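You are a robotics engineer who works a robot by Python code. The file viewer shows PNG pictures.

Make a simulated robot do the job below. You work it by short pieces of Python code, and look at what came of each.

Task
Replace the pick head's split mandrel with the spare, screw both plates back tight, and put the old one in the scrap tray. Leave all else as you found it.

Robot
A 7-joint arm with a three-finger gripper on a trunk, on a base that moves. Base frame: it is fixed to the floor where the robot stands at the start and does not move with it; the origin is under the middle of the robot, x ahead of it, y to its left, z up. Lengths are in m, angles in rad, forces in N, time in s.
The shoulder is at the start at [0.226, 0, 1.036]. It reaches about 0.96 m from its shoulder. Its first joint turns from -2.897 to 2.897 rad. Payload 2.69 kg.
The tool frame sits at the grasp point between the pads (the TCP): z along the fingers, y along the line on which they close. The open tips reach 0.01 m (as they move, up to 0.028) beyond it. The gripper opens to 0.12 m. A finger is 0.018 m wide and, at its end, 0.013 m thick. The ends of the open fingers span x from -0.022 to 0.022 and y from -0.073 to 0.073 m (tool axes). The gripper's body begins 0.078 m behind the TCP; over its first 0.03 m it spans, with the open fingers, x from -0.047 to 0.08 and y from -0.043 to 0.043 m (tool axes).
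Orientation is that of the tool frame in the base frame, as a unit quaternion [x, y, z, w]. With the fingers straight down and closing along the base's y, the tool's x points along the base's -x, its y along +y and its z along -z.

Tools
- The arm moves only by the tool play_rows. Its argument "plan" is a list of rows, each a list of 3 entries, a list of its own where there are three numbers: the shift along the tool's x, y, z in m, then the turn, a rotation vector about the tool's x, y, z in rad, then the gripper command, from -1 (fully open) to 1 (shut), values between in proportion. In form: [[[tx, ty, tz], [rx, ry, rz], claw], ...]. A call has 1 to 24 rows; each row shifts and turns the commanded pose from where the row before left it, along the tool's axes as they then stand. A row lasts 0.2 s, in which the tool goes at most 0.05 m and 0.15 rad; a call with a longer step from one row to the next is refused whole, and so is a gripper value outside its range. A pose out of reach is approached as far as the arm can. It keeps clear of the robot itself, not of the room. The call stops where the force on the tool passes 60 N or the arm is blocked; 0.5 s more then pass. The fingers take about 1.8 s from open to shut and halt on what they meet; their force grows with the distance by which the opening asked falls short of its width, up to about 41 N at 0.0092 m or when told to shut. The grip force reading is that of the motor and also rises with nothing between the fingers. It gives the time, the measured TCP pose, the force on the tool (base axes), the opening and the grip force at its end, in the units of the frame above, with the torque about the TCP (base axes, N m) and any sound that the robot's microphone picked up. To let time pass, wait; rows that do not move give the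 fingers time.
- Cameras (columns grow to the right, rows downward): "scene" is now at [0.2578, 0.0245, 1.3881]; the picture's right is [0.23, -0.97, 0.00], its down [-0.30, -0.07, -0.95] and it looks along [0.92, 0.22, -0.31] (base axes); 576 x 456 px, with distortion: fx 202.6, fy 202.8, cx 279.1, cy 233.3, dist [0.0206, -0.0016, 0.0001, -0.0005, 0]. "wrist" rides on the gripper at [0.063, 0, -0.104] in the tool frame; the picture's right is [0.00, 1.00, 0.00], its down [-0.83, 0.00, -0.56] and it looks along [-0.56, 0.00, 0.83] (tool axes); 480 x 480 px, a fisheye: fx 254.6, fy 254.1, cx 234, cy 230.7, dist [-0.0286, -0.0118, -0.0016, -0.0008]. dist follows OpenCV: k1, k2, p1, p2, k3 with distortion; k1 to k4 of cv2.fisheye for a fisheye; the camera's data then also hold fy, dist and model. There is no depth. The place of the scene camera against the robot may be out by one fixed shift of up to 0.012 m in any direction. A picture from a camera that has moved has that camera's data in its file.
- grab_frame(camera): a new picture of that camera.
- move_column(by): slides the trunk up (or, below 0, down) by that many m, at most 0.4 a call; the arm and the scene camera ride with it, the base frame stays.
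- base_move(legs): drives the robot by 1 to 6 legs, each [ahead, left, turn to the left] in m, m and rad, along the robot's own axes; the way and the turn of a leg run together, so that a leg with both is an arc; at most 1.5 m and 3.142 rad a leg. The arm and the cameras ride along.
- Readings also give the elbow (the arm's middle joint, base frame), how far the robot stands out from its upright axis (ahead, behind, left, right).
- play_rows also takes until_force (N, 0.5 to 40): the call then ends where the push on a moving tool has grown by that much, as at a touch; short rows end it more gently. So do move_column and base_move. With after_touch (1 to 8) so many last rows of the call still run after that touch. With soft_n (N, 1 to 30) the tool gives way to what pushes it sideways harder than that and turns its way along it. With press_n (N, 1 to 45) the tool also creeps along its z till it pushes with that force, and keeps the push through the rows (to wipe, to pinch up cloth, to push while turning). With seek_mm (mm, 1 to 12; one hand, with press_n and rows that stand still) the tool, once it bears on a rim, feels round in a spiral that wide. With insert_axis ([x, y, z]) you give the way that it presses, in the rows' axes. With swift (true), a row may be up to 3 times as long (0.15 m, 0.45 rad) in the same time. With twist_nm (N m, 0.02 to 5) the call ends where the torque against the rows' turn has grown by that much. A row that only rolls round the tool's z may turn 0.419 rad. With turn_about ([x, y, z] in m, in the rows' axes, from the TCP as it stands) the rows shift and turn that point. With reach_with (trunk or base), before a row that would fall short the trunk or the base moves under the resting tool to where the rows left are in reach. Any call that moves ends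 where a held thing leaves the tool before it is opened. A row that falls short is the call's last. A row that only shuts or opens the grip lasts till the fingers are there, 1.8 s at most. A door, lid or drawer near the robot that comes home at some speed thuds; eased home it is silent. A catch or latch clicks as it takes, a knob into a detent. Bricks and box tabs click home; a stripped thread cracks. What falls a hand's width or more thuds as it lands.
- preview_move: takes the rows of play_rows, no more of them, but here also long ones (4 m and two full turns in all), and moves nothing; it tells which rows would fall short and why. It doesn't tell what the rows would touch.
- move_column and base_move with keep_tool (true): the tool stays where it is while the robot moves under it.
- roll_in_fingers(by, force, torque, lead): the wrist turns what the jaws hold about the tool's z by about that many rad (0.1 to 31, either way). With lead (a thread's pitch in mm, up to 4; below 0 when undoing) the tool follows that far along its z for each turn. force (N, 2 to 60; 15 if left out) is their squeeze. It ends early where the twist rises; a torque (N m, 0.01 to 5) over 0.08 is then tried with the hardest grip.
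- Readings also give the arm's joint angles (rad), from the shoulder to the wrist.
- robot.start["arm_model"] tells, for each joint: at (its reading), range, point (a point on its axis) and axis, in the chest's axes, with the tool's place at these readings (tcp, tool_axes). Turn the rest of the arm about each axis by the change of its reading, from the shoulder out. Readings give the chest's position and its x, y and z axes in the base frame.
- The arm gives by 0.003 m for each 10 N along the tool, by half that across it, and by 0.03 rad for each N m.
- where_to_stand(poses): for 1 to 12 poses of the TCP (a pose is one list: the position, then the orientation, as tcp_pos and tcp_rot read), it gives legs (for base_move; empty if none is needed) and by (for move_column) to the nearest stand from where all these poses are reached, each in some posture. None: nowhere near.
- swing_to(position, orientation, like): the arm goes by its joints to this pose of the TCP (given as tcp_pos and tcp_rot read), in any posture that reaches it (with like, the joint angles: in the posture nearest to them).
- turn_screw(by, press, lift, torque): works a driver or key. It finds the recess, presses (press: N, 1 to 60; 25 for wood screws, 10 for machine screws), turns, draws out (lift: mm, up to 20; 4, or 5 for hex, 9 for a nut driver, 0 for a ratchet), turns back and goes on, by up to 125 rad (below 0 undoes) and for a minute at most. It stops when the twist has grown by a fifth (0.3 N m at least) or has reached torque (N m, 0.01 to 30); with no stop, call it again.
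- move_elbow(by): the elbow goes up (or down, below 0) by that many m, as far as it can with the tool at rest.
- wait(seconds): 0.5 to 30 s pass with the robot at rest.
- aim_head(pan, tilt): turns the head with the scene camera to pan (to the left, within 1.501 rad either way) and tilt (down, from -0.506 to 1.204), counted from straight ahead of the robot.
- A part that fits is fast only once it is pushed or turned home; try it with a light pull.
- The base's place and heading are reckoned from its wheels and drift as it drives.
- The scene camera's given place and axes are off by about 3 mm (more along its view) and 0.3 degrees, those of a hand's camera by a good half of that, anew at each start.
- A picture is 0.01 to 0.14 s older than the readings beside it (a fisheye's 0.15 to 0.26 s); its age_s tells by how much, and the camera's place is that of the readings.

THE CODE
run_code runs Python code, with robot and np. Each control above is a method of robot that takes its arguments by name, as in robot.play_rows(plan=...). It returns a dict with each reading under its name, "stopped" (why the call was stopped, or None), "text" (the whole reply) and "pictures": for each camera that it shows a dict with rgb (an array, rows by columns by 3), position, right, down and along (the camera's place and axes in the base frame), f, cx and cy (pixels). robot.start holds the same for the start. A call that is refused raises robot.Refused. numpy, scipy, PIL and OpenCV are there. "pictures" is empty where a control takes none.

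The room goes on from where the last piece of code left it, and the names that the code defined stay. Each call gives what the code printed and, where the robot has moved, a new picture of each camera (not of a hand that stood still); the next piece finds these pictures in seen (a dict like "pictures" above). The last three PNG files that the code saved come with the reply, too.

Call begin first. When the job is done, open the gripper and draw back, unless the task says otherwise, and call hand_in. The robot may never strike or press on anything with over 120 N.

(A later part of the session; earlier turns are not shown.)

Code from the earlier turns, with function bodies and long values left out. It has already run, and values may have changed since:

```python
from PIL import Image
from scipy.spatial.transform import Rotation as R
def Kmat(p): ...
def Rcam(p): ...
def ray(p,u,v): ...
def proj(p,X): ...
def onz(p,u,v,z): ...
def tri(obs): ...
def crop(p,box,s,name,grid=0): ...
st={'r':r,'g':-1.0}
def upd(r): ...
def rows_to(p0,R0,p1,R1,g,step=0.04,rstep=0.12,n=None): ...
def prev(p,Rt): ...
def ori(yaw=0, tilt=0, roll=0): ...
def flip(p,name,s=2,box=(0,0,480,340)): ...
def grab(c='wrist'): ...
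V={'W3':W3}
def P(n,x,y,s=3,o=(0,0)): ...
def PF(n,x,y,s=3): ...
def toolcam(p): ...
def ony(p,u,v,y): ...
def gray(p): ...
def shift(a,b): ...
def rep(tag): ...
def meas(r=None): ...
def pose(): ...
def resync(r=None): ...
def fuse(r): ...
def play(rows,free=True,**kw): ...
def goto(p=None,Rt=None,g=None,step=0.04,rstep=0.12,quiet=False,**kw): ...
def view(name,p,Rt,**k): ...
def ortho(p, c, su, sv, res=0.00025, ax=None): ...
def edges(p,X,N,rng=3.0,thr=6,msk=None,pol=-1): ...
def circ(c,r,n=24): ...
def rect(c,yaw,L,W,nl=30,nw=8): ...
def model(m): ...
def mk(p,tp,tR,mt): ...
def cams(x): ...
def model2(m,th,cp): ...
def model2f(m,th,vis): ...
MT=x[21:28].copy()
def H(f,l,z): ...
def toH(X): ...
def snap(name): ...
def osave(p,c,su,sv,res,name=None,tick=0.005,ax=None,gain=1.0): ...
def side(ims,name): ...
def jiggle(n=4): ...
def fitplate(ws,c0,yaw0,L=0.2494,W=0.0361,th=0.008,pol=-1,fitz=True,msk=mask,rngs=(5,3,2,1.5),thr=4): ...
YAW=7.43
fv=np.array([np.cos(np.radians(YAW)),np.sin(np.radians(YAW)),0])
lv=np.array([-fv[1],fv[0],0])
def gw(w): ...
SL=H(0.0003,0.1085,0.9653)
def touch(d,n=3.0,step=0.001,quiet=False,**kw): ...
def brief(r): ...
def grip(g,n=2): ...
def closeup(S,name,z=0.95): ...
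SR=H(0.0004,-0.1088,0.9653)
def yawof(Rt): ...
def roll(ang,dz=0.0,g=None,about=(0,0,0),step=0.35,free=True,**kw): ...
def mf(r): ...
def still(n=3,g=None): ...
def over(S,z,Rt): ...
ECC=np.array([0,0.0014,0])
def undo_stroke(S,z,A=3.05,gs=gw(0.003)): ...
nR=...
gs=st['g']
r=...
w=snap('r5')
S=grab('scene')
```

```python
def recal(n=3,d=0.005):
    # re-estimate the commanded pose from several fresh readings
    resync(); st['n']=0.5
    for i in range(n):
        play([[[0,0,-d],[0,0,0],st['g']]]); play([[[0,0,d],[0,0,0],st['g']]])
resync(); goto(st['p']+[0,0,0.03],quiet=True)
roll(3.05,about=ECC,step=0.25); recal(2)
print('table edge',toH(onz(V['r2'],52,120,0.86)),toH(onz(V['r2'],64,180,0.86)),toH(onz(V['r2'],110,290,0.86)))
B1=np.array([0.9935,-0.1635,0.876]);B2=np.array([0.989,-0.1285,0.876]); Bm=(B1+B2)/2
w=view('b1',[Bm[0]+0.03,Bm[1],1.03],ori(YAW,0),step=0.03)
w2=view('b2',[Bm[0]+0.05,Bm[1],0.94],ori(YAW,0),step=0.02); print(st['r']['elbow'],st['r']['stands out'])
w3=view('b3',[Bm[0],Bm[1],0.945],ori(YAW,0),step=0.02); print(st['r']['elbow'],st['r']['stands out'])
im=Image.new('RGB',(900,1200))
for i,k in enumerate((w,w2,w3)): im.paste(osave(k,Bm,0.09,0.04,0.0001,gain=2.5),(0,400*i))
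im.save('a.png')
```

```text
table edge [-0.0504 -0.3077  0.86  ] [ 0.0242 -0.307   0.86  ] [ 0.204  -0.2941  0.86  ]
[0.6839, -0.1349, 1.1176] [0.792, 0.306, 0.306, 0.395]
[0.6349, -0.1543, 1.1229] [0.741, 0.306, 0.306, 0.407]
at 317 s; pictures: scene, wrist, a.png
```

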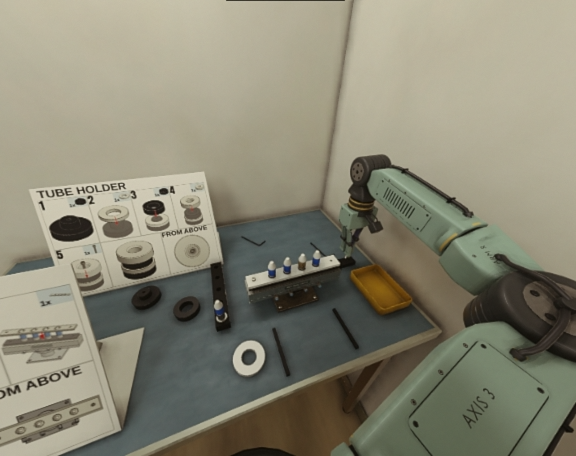

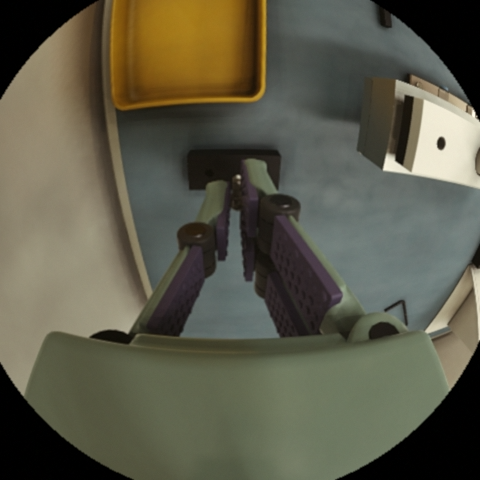

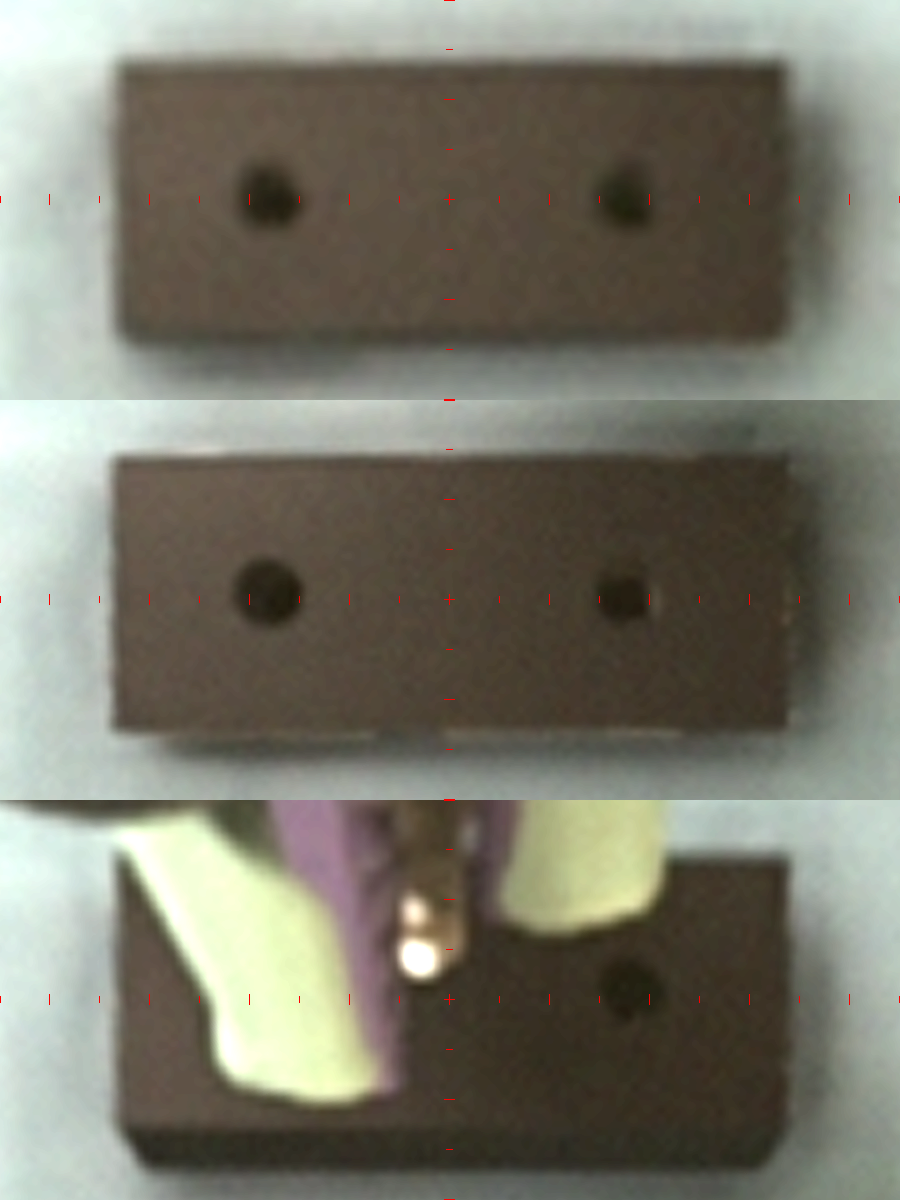

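```python
B1=Bm-0.018*lv+0.0007*fv; B2=Bm+0.018*lv+0.0006*fv
R0=ori(YAW,0)
w=view('b4',over(B1,0.928,R0),R0,step=0.01)
crop(w,(205,150,270,220),12,'a.png',5)
TC=mk(w,np.zeros(3),R.identity(),MT)
print('hole',proj(w,B1),'tip',proj(TC,[[0,0.0014,0.048],[0,0.0014,0.017]]))
```

```text
hole [236.482 179.066] tip [[236.7059 180.9335]
 [237.4474 202.8175]]
at 319 s; pictures: scene, wrist, a.png
```

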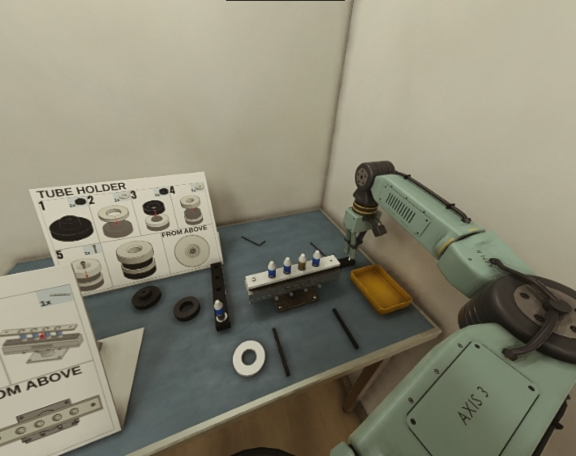

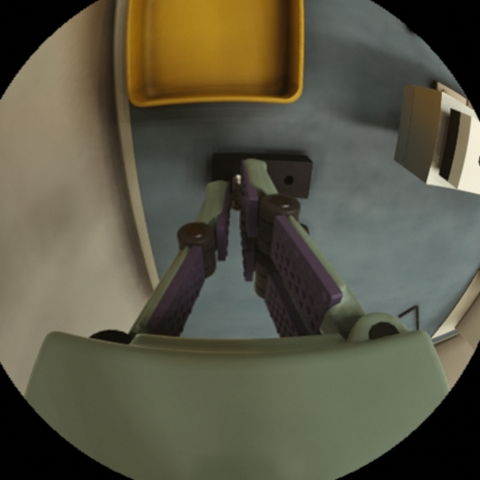

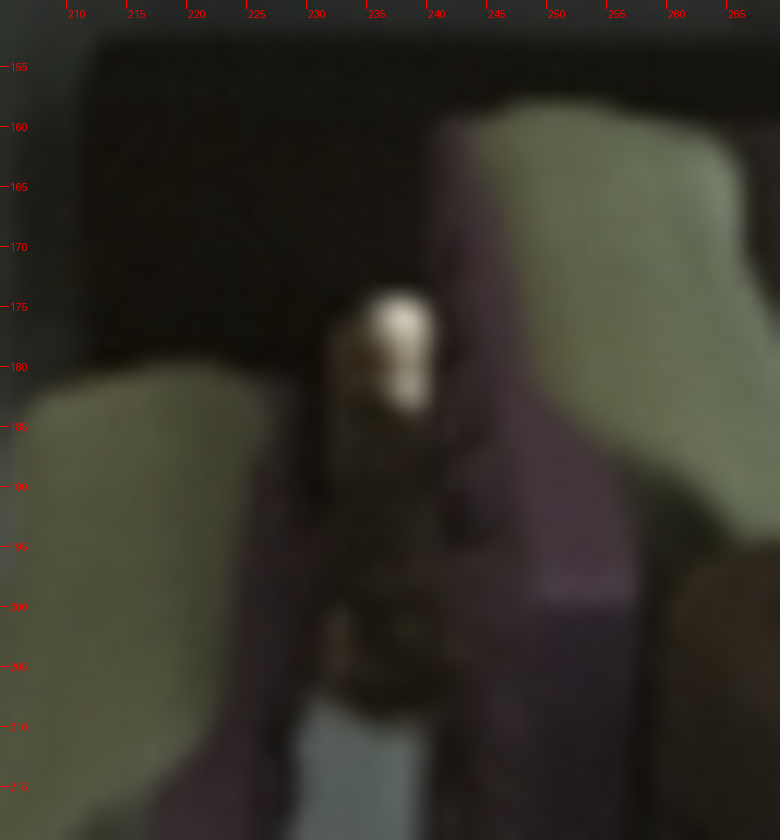

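```python
r=touch([0,0,-0.022],2.5,step=0.001); print(st['p'])
w=snap('b5'); crop(w,(205,150,270,220),12,'a.png',5)
```

```text
t 320.9 H [ 0.0539 -0.2241  0.9226] rot [-0.064, 0.998, 0.001, -0.001] F [0.5, 0.3, -0.5] T [0.01, -0.03, 0.04] w 0.0063 ff 34.3 q7 -0.054 ["stopped in row 9: the force on the tool changed by as much as was asked; the commanded pose now lies on the row's line, as far along as the tool got"]
[ 0.9944 -0.1652  0.9226]
at 321 s; pictures: scene, wrist, a.png
```

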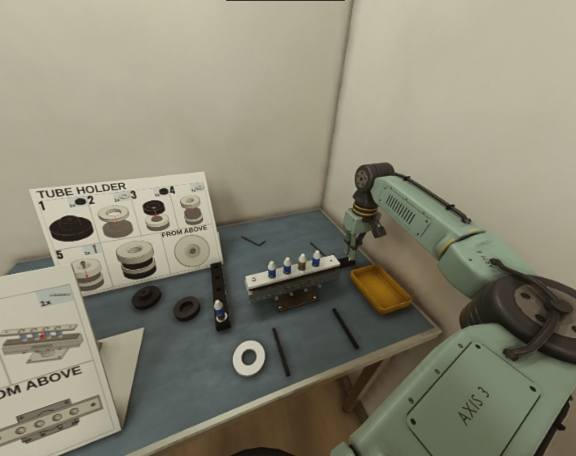

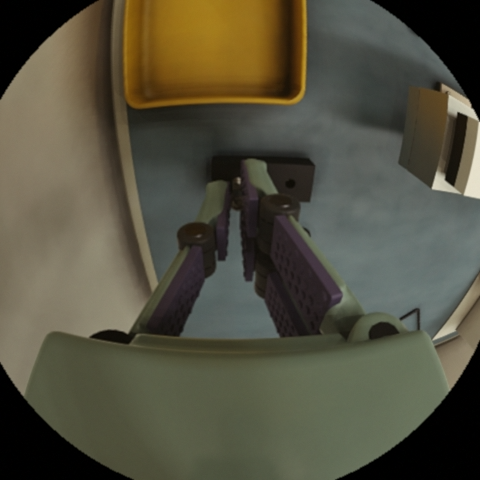

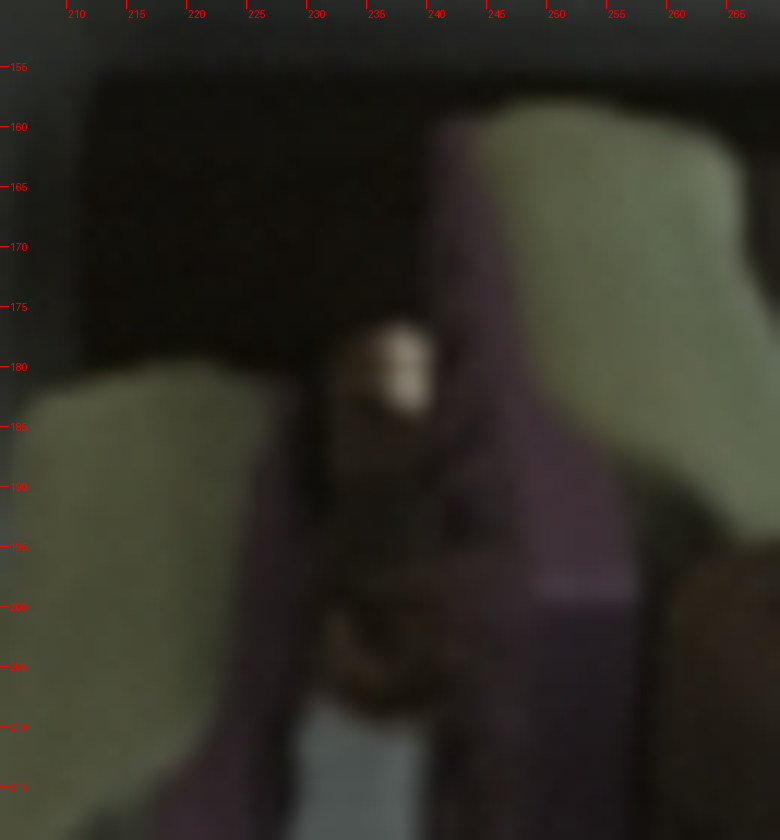

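```python
def nudge(d,n=3,quiet=False):
    r=play([[st['R'].inv().apply(d).tolist(),[0,0,0],st['g']]]+[[[0,0,0],[0,0,0],st['g']]]*n,free=False)
    f=mf(r)
    if not quiet: print('cmd',toH(st['p']),'meas',toH(r['tcp_pos']),'F(f,l,z)',np.round([f@fv,f@lv,f[2]],1),'T',r['wrist_torque'],'w',r['width'],r['stopped'] or '')
    return f
for i in range(4):
    f=nudge([0,0,-0.001])
    if f[2]>6: break
```

```text
cmd [ 0.0554 -0.2245  0.9216] meas [ 0.0547 -0.2243  0.921 ] F(f,l,z) [-0.  -0.3  0.2] T [0.0, -0.03, 0.01] w 0.0063 
cmd [ 0.0554 -0.2245  0.9206] meas [ 0.0545 -0.2248  0.9201] F(f,l,z) [0.5 0.1 0. ] T [0.03, 0.0, -0.02] w 0.0063 
cmd [ 0.0554 -0.2245  0.9196] meas [ 0.0543 -0.2248  0.9187] F(f,l,z) [ 0.2  0.4 -0.1] T [-0.02, 0.01, 0.02] w 0.0063 
cmd [ 0.0554 -0.2245  0.9186] meas [ 0.0547 -0.2243  0.9176] F(f,l,z) [ 0.1 -0.1 -0.2] T [0.04, -0.01, 0.01] w 0.0063
at 326 s; pictures: scene, wrist
```

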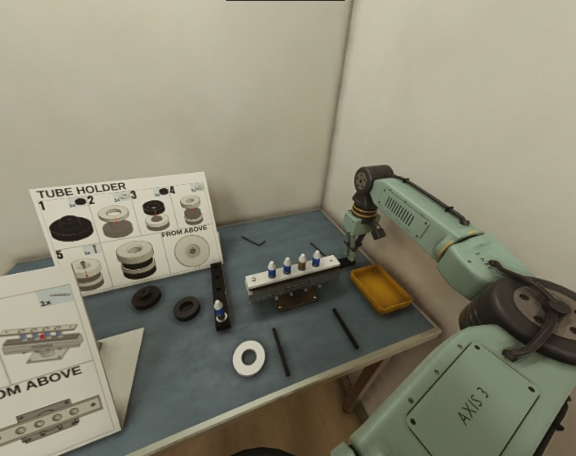

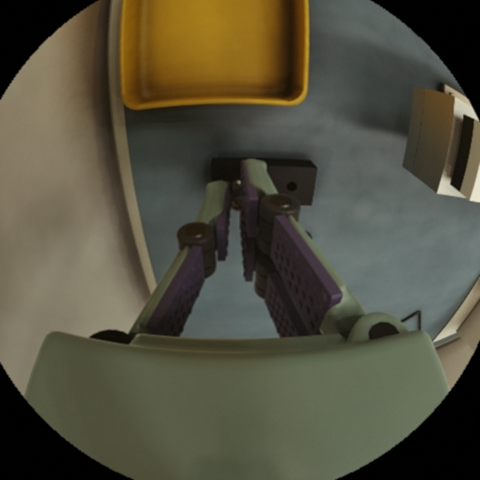

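```python
for i in range(12):
    f=nudge([0,0,-0.001])
    if f[2]>1.5: break
```

```text
cmd [ 0.0554 -0.2245  0.9176] meas [ 0.0551 -0.2237  0.9177] F(f,l,z) [ 0.4 -0.3  0.1] T [-0.02, -0.01, -0.03] w 0.0063 
cmd [ 0.0554 -0.2245  0.9166] meas [ 0.0549 -0.2243  0.9148] F(f,l,z) [ 0.1 -0.1 -0.3] T [-0.02, -0.03, 0.02] w 0.0063 
cmd [ 0.0554 -0.2245  0.9156] meas [ 0.0544 -0.2238  0.9155] F(f,l,z) [0.2 0.  0. ] T [0.01, -0.02, 0.01] w 0.0063 
cmd [ 0.0554 -0.2245  0.9146] meas [ 0.0541 -0.2229  0.9137] F(f,l,z) [ 0.1 -0.2 -0.1] T [-0.01, -0.01, -0.01] w 0.0063 
cmd [ 0.0554 -0.2245  0.9136] meas [ 0.0539 -0.2245  0.9133] F(f,l,z) [-0.   0.1  0. ] T [-0.06, -0.03, 0.01] w 0.0063 
cmd [ 0.0554 -0.2245  0.9126] meas [ 0.0542 -0.2242  0.9125] F(f,l,z) [0.1 0.  0.9] T [-0.01, 0.0, 0.0] w 0.0063 
cmd [ 0.0554 -0.2245  0.9116] meas [ 0.0541 -0.2242  0.9125] F(f,l,z) [ 0.4 -0.   2.6] T [-0.01, 0.02, 0.0] w 0.0063
at 332 s; pictures: scene, wrist
```

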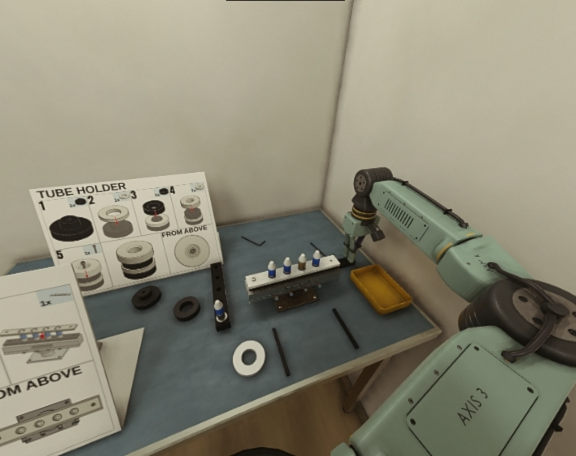

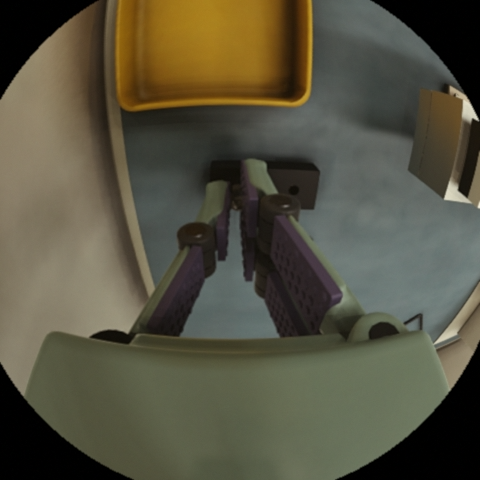

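```python
nudge([0,0,0.0007],1); PB1=st['p'].copy()
still(3,gw(0.018)); goto(st['p']+[0,0,0.03],step=0.01,quiet=True)
w=snap('b6'); crop(w,(190,120,290,220),8,'a.png',10)
goto(st['p']*[1,1,0]+[0,0,1.06],quiet=True)
goto([SL[0],SL[1],1.06],quiet=True); recal(3)
a=closeup(SL,'c2',0.96); a.save('b.png')
goto(st['p']*[1,1,0]+[0,0,1.02],quiet=True)
goto(over(SL,1.02,R0),R0,g=gw(0.018),quiet=True)
w=view('l1',over(SL,0.995,R0),R0,step=0.01); crop(w,(190,140,290,240),8,'c.png',10); print(proj(w,SL)); print(st['r']['text'])
```

```text
cmd [ 0.0554 -0.2245  0.9123] meas [ 0.0541 -0.2242  0.9125] F(f,l,z) [-0.2 -0.8  2.8] T [0.02, -0.03, 0.0] w 0.0063 
[237.0376 192.805 ]
time_s: 347.8
tcp_pos: [0.8965, 0.1567, 0.9948]
tcp_rot: [-0.064, 0.998, 0.0, 0.003]
contact_force: [0.3, -0.3, -1.0]
mean force: [-0.06, 0.01, 0.34]
wrist_torque: [-0.02, -0.01, 0.01]
width: 0.0175
finger_force: 0.2
joint angles: [1.21, 1.918, -1.211, 2.1, 2.049, -1.682, 0.855]
elbow: [0.6738, -0.1208, 1.1719]
trunk travel left (down, up): [-0.616, -0.003]
robot x, y, heading: [0.2976, 0.1774, 0.001]
stands out: [0.649, 0.306, 0.306, 0.373]
chest position: [0.4242, 0.1792, 1.0384]
chest axes: [[1.0, 0.0016, 0.0], [-0.0016, 1.0, 0.0], [0.0, 0.0, 1.0]]
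head pan, tilt: [-0.199, 0.648]
at 348 s; pictures: scene, wrist, a.png, b.png, c.png
```

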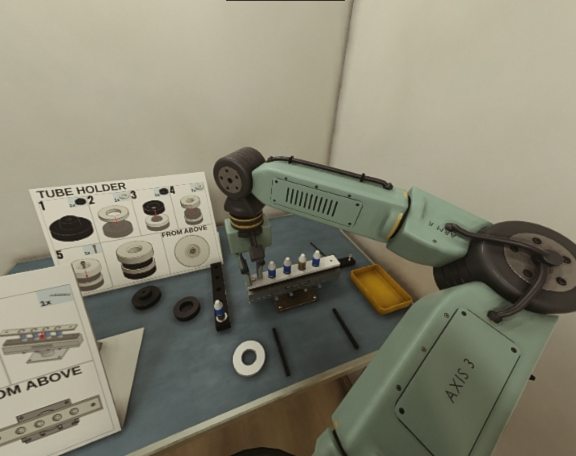

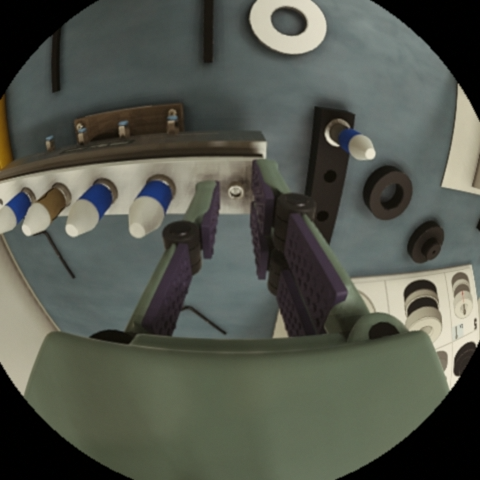

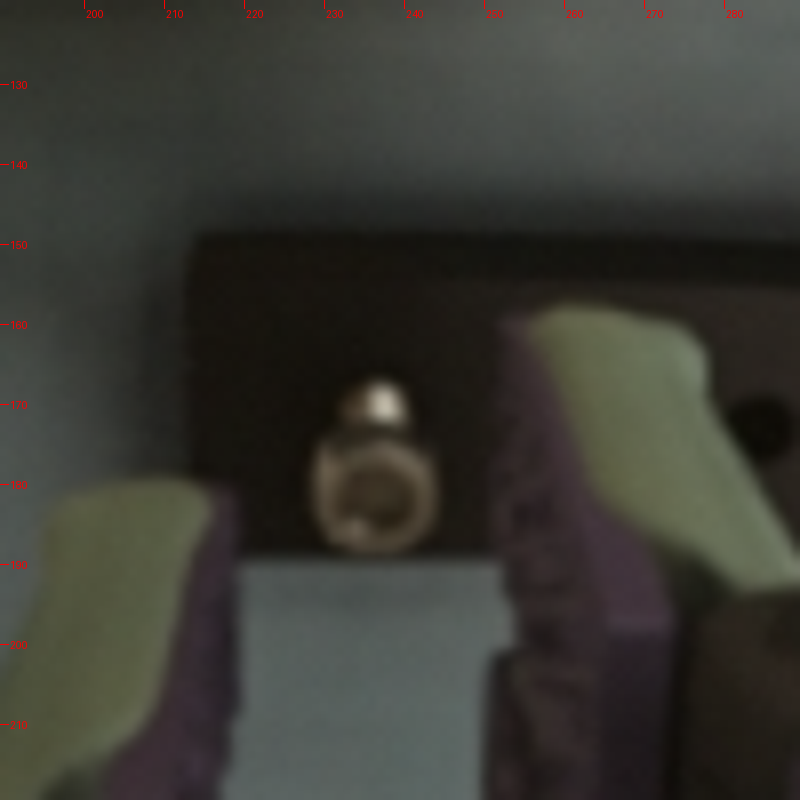

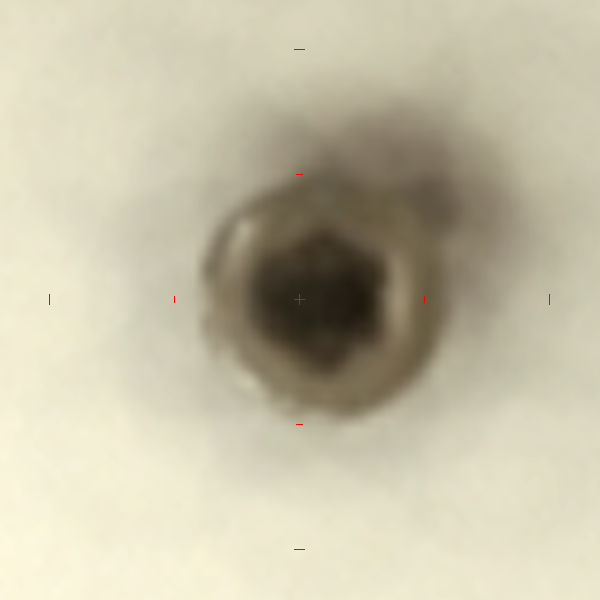

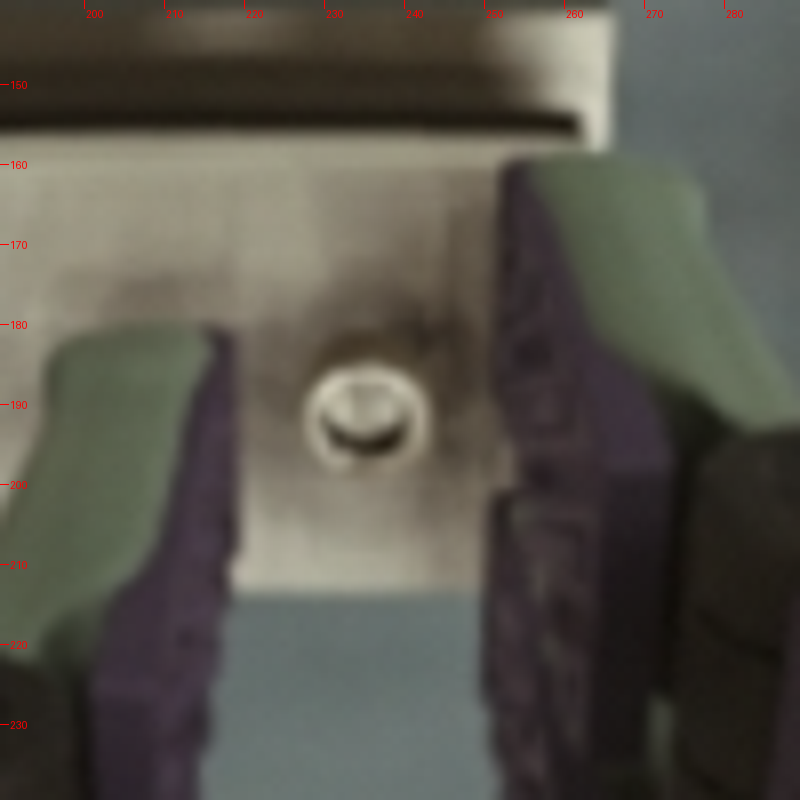

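```python
SL=H(0.0,0.1076,0.9653)
goto(over(SL,0.993,R0),quiet=True)
r=touch([0,0,-0.010],3.0,step=0.0007); 
nudge([0,0,0.0007],1); zL=st['p'][2]
r=still(3,1.0); brief(r)
for i in range(8):
    r=roll(-0.015,about=ECC,free=False); print(r['wrist_torque'],r['contact_force'],r['joint angles'][6],r['width'])
    if abs(r['wrist_torque'][2])>0.8: break
```

```text
t 351.1 H [0.001  0.1064 0.9891] rot [-0.064, 0.998, 0.0, 0.003] F [-0.6, -0.6, 0.3] T [0.02, -0.03, 0.02] w 0.0175 ff 0.1 q7 0.859 ["stopped in row 11: the force on the tool changed by as much as was asked; the commanded pose now lies on the row's line, as far along as the tool got"]
cmd [0.     0.1061 0.9898] meas [0.0003 0.107  0.991 ] F(f,l,z) [ 0.2 -0.8  0.3] T [0.0, -0.02, -0.03] w 0.0175 
t 352.9 H [-0.0002  0.1068  0.9906] rot [-0.064, 0.998, 0.0, -0.002] F [-0.5, 1.0, 1.3] T [-0.01, 0.02, 0.02] w 0.0 ff 35.2 q7 0.855 ['mean force: [-0.1, -0.12, 1.63]']
[0.0, 0.0, 0.01] [0.1, -1.0, 0.4] 0.841 0.0
[0.02, -0.02, 0.0] [-0.1, -0.1, 0.9] 0.834 0.0
[-0.01, -0.04, 0.04] [-0.2, -0.2, 0.4] 0.822 0.0
[-0.02, -0.01, 0.04] [-0.8, 0.6, 0.3] 0.805 0.0
[-0.01, 0.02, 0.0] [-0.6, -0.7, 0.0] 0.794 0.0
[0.0, -0.01, 0.02] [0.2, 1.0, -0.6] 0.782 0.0
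[0.03, -0.02, 0.02] [0.5, 0.8, 0.8] 0.764 0.0
[0.02, 0.0, 0.04] [-0.2, 0.1, -0.3] 0.754 0.0
at 357 s; pictures: scene, wrist
```

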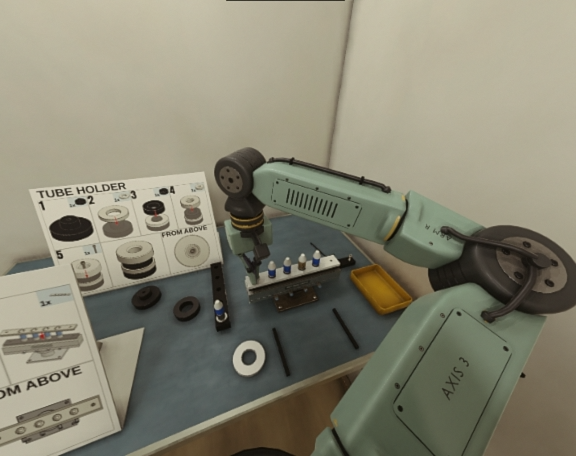

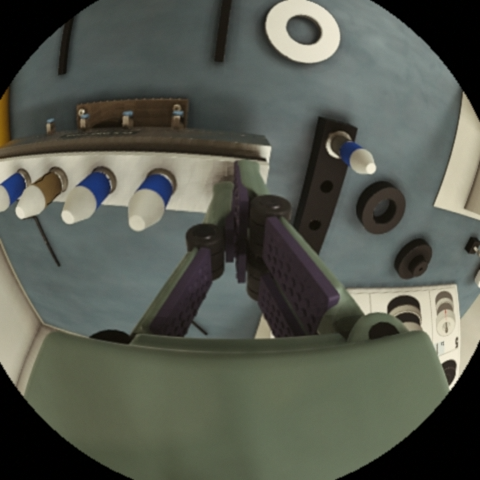

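```python
w=snap('l2'); crop(w,(190,140,290,240),8,'a.png',10)
r=still(3,gw(0.018)); brief(r)
goto(Rt=R0,quiet=True)
w=snap('l3'); crop(w,(190,140,290,240),8,'b.png',10); print(proj(w,SL))
for i in range(8):
    f=nudge([0,0,-0.0007])
    if f[2]>1.5: break
w=snap('l4'); crop(w,(190,140,290,240),8,'c.png',10); print(proj(w,SL))
```

```text
t 358.7 H [0.001  0.1063 0.9942] rot [-0.12, 0.993, 0.001, -0.001] F [-1.1, -0.1, 0.6] T [-0.01, 0.03, 0.01] w 0.0181 ff 0.0 q7 0.752 ['mean force: [0.02, -0.33, -0.09]']
[236.6268 193.884 ]
cmd [0.0004 0.1065 0.9916] meas [0.0007 0.1066 0.9935] F(f,l,z) [-0.1 -0.  -0.2] T [-0.02, -0.01, 0.04] w 0.0181 
cmd [0.0004 0.1065 0.9909] meas [0.0003 0.1056 0.9921] F(f,l,z) [ 0.1 -0.  -0.1] T [0.03, 0.01, 0.01] w 0.0181 
cmd [0.0004 0.1065 0.9902] meas [0.0003 0.1056 0.9921] F(f,l,z) [-0.   0.3 -0.1] T [-0.01, 0.0, -0.02] w 0.0181 
cmd [0.0004 0.1065 0.9895] meas [0.0014 0.1061 0.9901] F(f,l,z) [-0.3  0.  -0.1] T [-0.01, -0.02, -0.02] w 0.0181 
cmd [0.0004 0.1065 0.9888] meas [0.0008 0.1079 0.9901] F(f,l,z) [-0.1  0.3  0.2] T [-0.01, 0.0, 0.01] w 0.0181 
cmd [0.0004 0.1065 0.9881] meas [0.0006 0.1078 0.9901] F(f,l,z) [ 0.  -0.2 -0.2] T [-0.01, -0.01, 0.01] w 0.0181 
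cmd [0.0004 0.1065 0.9874] meas [0.0005 0.1078 0.9885] F(f,l,z) [-0.1 -0.3 -0.1] T [-0.01, 0.03, -0.02] w 0.0181 
cmd [0.0004 0.1065 0.9867] meas [0.     0.1071 0.9884] F(f,l,z) [-0.1 -0.3 -0. ] T [-0.02, 0.01, -0.02] w 0.0181 
[236.4447 198.4273]
at 367 s; pictures: scene, wrist, a.png, b.png, c.png
```

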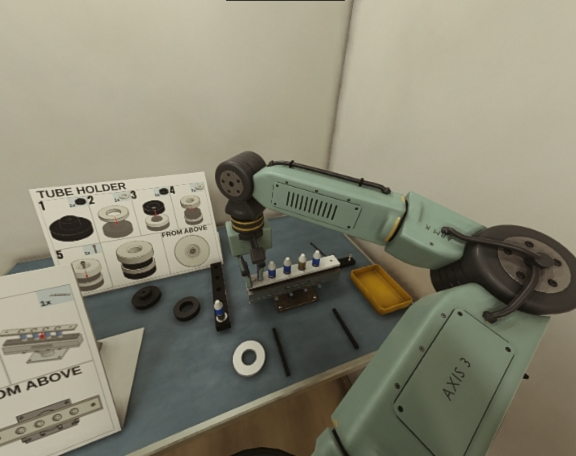

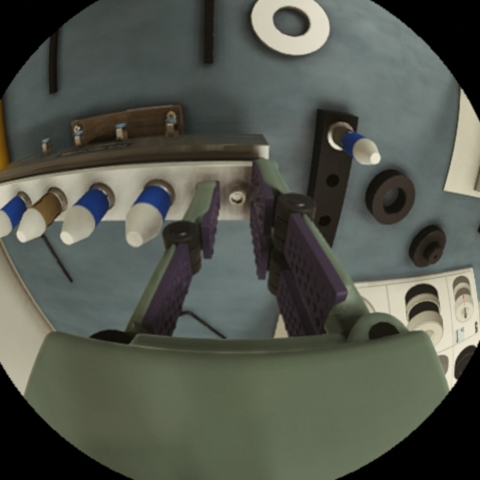

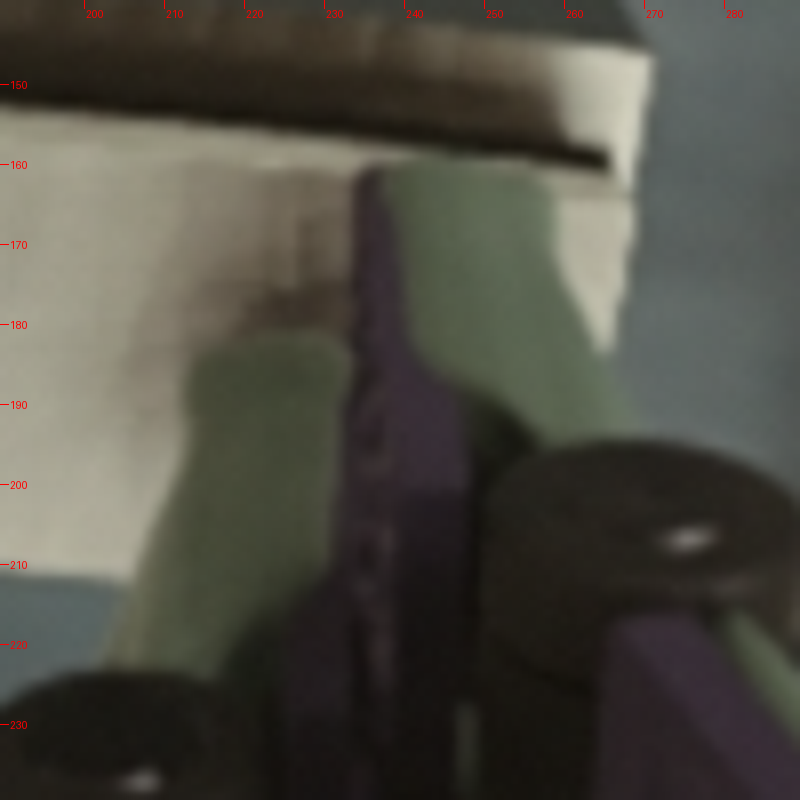

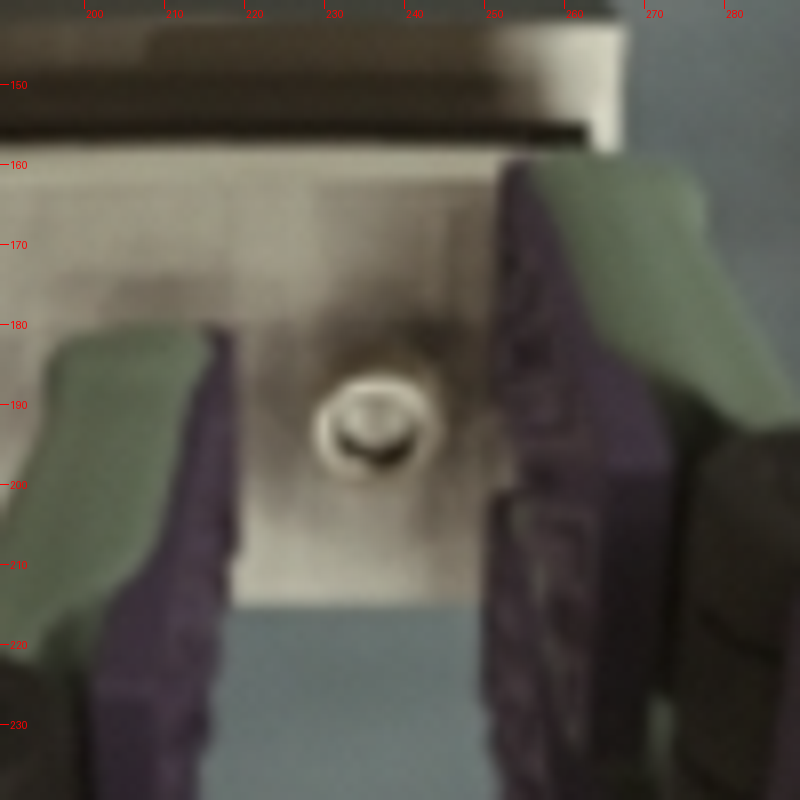

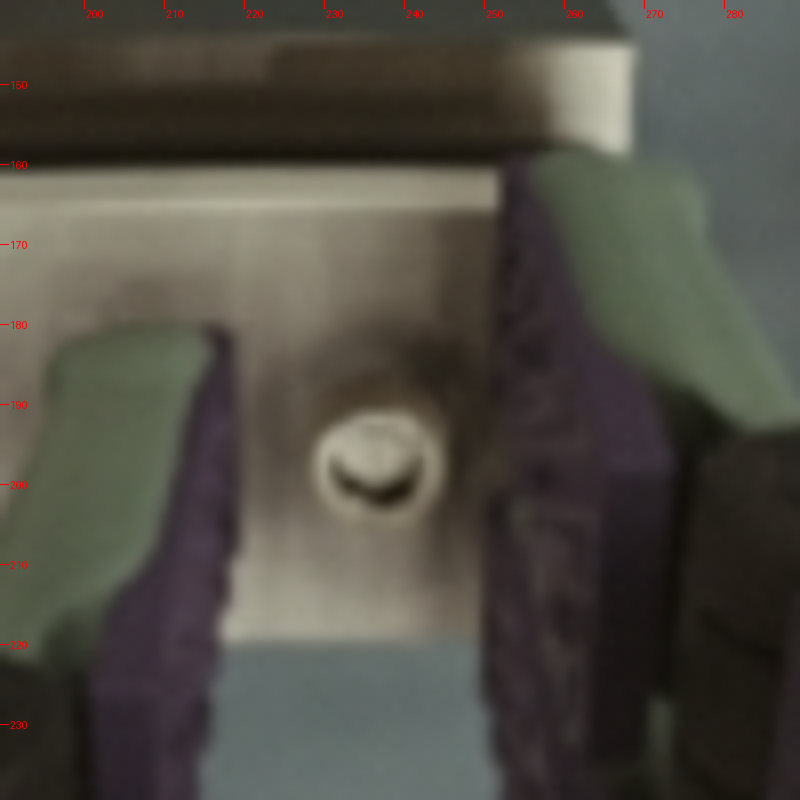

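```python
for i in range(5):
    f=nudge([0,0,-0.0005])
    if f[2]>1.0: break
nudge([0,0,0.0008],2); zL=st['p'][2]
r=still(3,gw(0.002)); brief(r)
if r['width']>0.003:
  for i in range(8):
    r=roll(-0.015,about=ECC,free=False); print(r['wrist_torque'],r['contact_force'],r['joint angles'][6],r['width'])
    if abs(r['wrist_torque'][2])>0.8: break
```

```text
cmd [0.0004 0.1065 0.9862] meas [0.0001 0.1072 0.9884] F(f,l,z) [ 0.1 -0.3 -0.1] T [0.0, -0.03, 0.02] w 0.0181 
cmd [0.0004 0.1065 0.9857] meas [0.0001 0.1072 0.9884] F(f,l,z) [ 0.1 -0.5 -0. ] T [-0.02, -0.01, 0.01] w 0.0181 
cmd [0.0004 0.1065 0.9852] meas [0.0001 0.1071 0.9882] F(f,l,z) [-0.  -0.1  1.9] T [0.0, -0.07, -0.02] w 0.0181 
cmd [0.0004 0.1065 0.986 ] meas [0.     0.1071 0.9882] F(f,l,z) [ 0.  -0.4  0.6] T [-0.03, 0.0, 0.0] w 0.0181 
t 372.2 H [0.0005 0.1055 0.9876] rot [-0.065, 0.998, 0.001, -0.001] F [1.2, -3.0, 0.6] T [0.04, -0.01, 0.0] w 0.0053 ff 39.7 q7 0.857 ['mean force: [0.61, -1.22, 1.13]']
[0.01, 0.03, -0.06] [-0.5, -1.8, 0.0] 0.85 0.0053
[-0.04, -0.03, -0.06] [0.2, -2.8, 0.7] 0.836 0.0053
[0.0, 0.01, -0.05] [-0.8, -2.9, 0.9] 0.824 0.0053
[0.0, 0.01, 0.0] [0.2, -1.9, 3.0] 0.803 0.0053
[0.02, 0.04, -0.02] [0.0, -3.6, 1.2] 0.789 0.0053
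[0.02, 0.09, -0.06] [-0.7, -3.0, 1.8] 0.775 0.0053
[0.02, 0.02, -0.02] [-0.3, -2.6, 2.8] 0.761 0.0053
[-0.07, 0.03, -0.04] [0.5, -2.3, 2.4] 0.744 0.0053
at 375 s; pictures: scene, wrist
```

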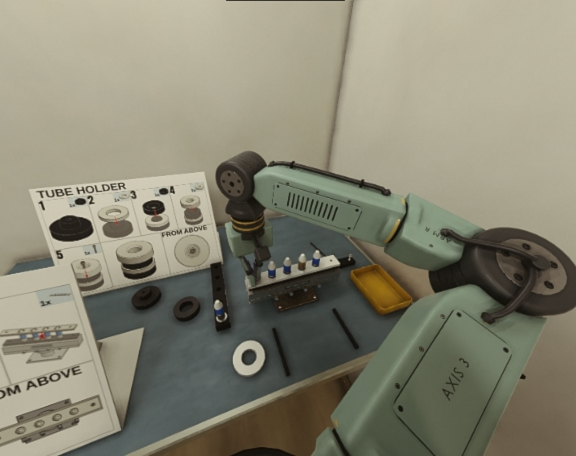

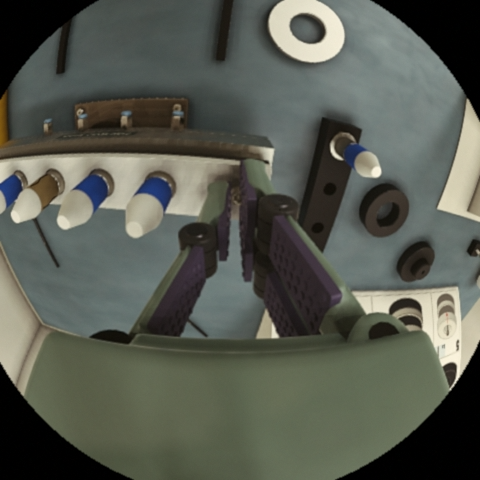

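```python
st['p'][2]+=0.0022
r=roll(-2.9,dz=0.0008,about=ECC,free=False,step=0.3); brief(r)
still(2,gw(0.018)); roll(3.02,about=ECC,step=0.4); recal(2)
nL=1
for i in range(14):
    st['n']=min(st['n'],5)
    o=undo_stroke(SL,0.989); nL+=1
    if o: print(o); break
brief(st['r']); print(nL,toH(st['p']))
w=snap('l5'); crop(w,(190,140,290,240),8,'a.png',10); print([proj(w,SL+[0,0,k*0.001]) for k in (0,3,6,9)])
```

```text
t 377.6 H [0.002  0.1088 0.9888] rot [1.0, 0.008, 0.001, 0.0] F [-0.1, -0.2, 0.1] T [-0.11, 0.0, 0.0] w 0.0053 ff 39.5 q7 -2.131 []
w 0.0058 ff 15.0 F0 [ 1.9  -0.05  0.22] F1 [3.31 0.22 2.62] Tz 0.02 pull 0.003 [ 3.2   0.39 -4.93] w 0.0053
w 0.0054 ff 15.1 F0 [1.79 0.36 0.56] F1 [ 2.4  -0.56  2.86] Tz 0.01 pull 0.0031 [ 3.39 -0.43 -2.47] w 0.0054
w 0.0071 ff 17.7 F0 [ 1.12  0.91 -0.12] F1 [ 2.3  -0.2   0.18] Tz 0.0 pull 0.0021 [ 3.49 -0.33 -4.55] w 0.0066
w 0.0068 ff 16.3 F0 [ 0.68 -0.02 -0.04] F1 [2.88 0.19 0.01] Tz -0.01 pull 0.002 [ 3.8   0.   -4.66] w 0.0068
w 0.0078 ff 16.7 F0 [0.43 0.38 0.21] F1 [ 2.96 -0.02 -0.08] Tz 0.0 pull 0.002 [ 3.38  0.   -5.02] w 0.007
w 0.0067 ff 26.2 F0 [ 0.5  -0.94  0.93] F1 [ 2.95 -0.32  0.3 ] Tz -0.01 pull 0.0021 [ 3.2  -0.62 -4.88] w 0.006
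w 0.0055 ff 33.0 F0 [ 0.33 -0.14  0.93] F1 [ 3.09 -0.6   0.02] Tz -0.02 pull 0.002 [ 3.06 -0.33 -4.77] w 0.0055
w 0.0072 ff 16.7 F0 [1.96 1.56 1.35] F1 [ 2.7  -1.86  0.31] Tz 0.02 pull 0.0021 [ 3.63 -0.01 -4.57] w 0.0072
w 0.0084 ff 26.1 F0 [0.16 0.12 2.88] F1 [ 2.51 -0.38  3.3 ] Tz 0.0 pull 0.0033 [ 3.44 -0.08 -4.3 ] w 0.0065
w 0.0075 ff 27.7 F0 [0.84 0.47 4.26] F1 [3.62 0.23 3.67] Tz -0.01 pull 0.0035 [ 3.22  0.62 -3.97] w 0.0054
w 0.0086 ff 22.3 F0 [-1.67  1.19  4.85] F1 [ 3.17 -0.64  3.56] Tz -0.01 pull 0.0049 [ 1.17 -0.15  0.  ] w 0.0074
free
t 487.3 H [0.0002 0.1092 0.9911] rot [1.0, 0.024, 0.0, 0.001] F [0.0, -1.0, -0.3] T [0.01, -0.02, -0.01] w 0.0074 ff 16.8 q7 -2.164 ['mean force: [1.17, -0.15, 0.0]']
12 [0.0001 0.109  0.9944]
[array([237.2116, 193.8016]), array([237.2886, 196.0492]), array([237.3683, 198.3816]), array([237.4507, 200.8033])]
at 488 s; pictures: scene, wrist, a.png
```

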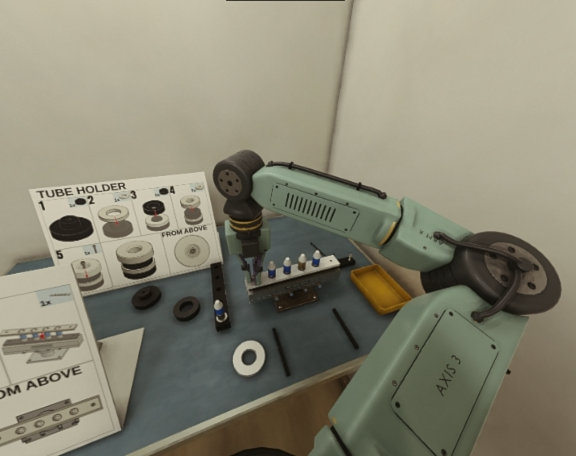

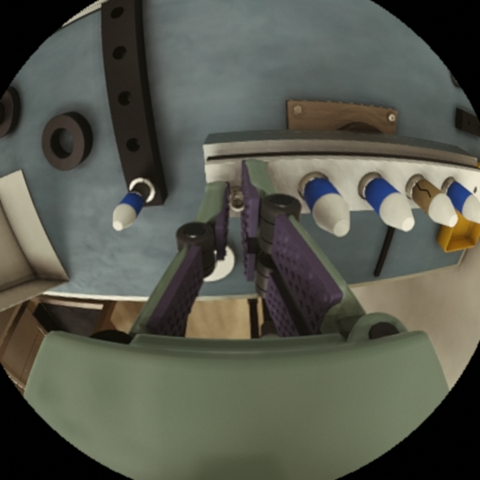

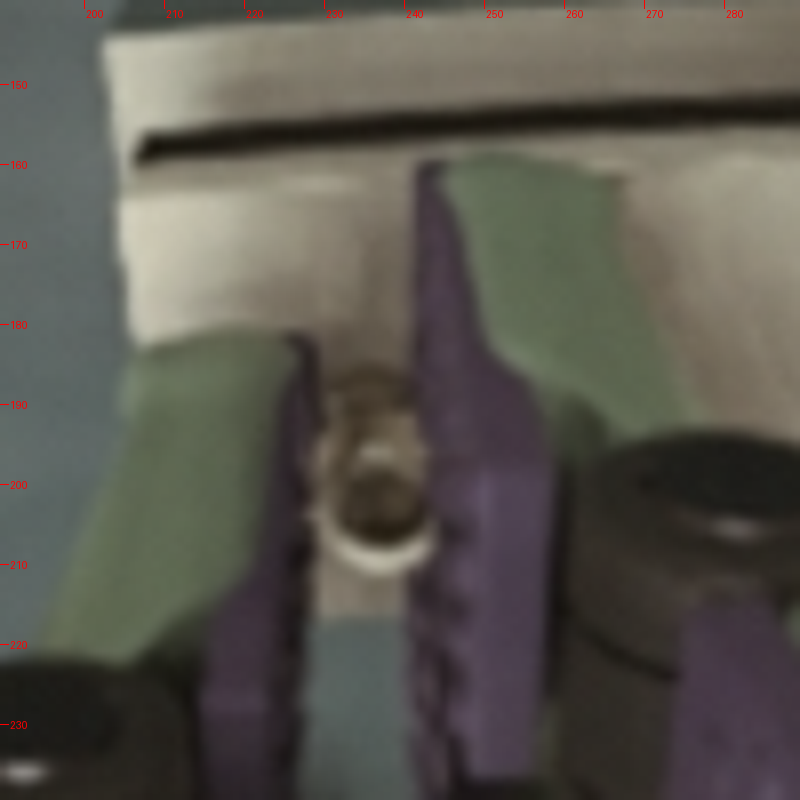

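```python
nudge([0.0004,0,0.002])
for i in range(4):
    gs=st['g']; r=play([[[0,0,-0.003],[0,0,0],gs]]*3+[[[0,0,0],[0,0,0],gs]]*2,free=False); brief(r)
    if np.linalg.norm(mf(r))>4: raise SystemExit
w=snap('l6'); crop(w,(205,150,270,220),12,'a.png',5)
resync(); goto(st['p']+[0,0,0.035],quiet=True)
roll(3.05,about=ECC,step=0.25)
goto([B2[0],B2[1],1.065],R0,step=0.03,quiet=True); recal(3)
w=view('b7',over(B2,0.936,R0),R0,step=0.02)
crop(w,(205,150,270,220),12,'b.png',5); print('hole',proj(w,B2)); brief(st['r'])
osave(w,Bm,0.09,0.04,0.0001,'c.png',gain=2.5)
```

```text
cmd [0.0005 0.1089 0.9964] meas [-0.0002  0.109   0.9917] F(f,l,z) [ 0.5 -0.8  0. ] T [-0.04, -0.02, 0.01] w 0.0074 
t 489.8 H [0.0004 0.1099 1.0019] rot [1.0, 0.024, 0.0, 0.0] F [-0.2, 0.7, 0.3] T [-0.03, -0.03, 0.0] w 0.0074 ff 16.8 q7 -2.166 ['mean force: [0.03, -0.1, -0.09]']
t 490.9 H [0.0004 0.1099 1.01  ] rot [1.0, 0.024, 0.0, 0.0] F [-0.9, -0.2, 0.1] T [-0.01, 0.0, 0.02] w 0.0074 ff 16.7 q7 -2.173 ['mean force: [-0.17, -0.34, 0.21]']
t 492.0 H [0.0009 0.1096 1.0199] rot [1.0, 0.024, 0.0, 0.0] F [0.0, 0.3, 0.0] T [0.0, -0.01, -0.03] w 0.0074 ff 16.6 q7 -2.175 ['mean force: [-0.45, 0.16, 0.09]']
t 493.1 H [0.0004 0.1093 1.0288] rot [1.0, 0.024, 0.0, 0.0] F [0.3, 0.3, 0.6] T [0.03, -0.03, 0.01] w 0.0074 ff 16.7 q7 -2.176 ['mean force: [-0.25, 0.24, -0.07]']
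hole [236.2573 173.7965]
t 505.6 H [ 0.0561 -0.1882  0.9353] rot [-0.063, 0.998, 0.001, 0.002] F [0.2, -0.2, -0.9] T [-0.02, -0.01, -0.04] w 0.0067 ff 16.9 q7 0.051 ['mean force: [0.03, 0.08, -0.25]']
at 506 s; pictures: scene, wrist, a.png, b.png, c.png
```

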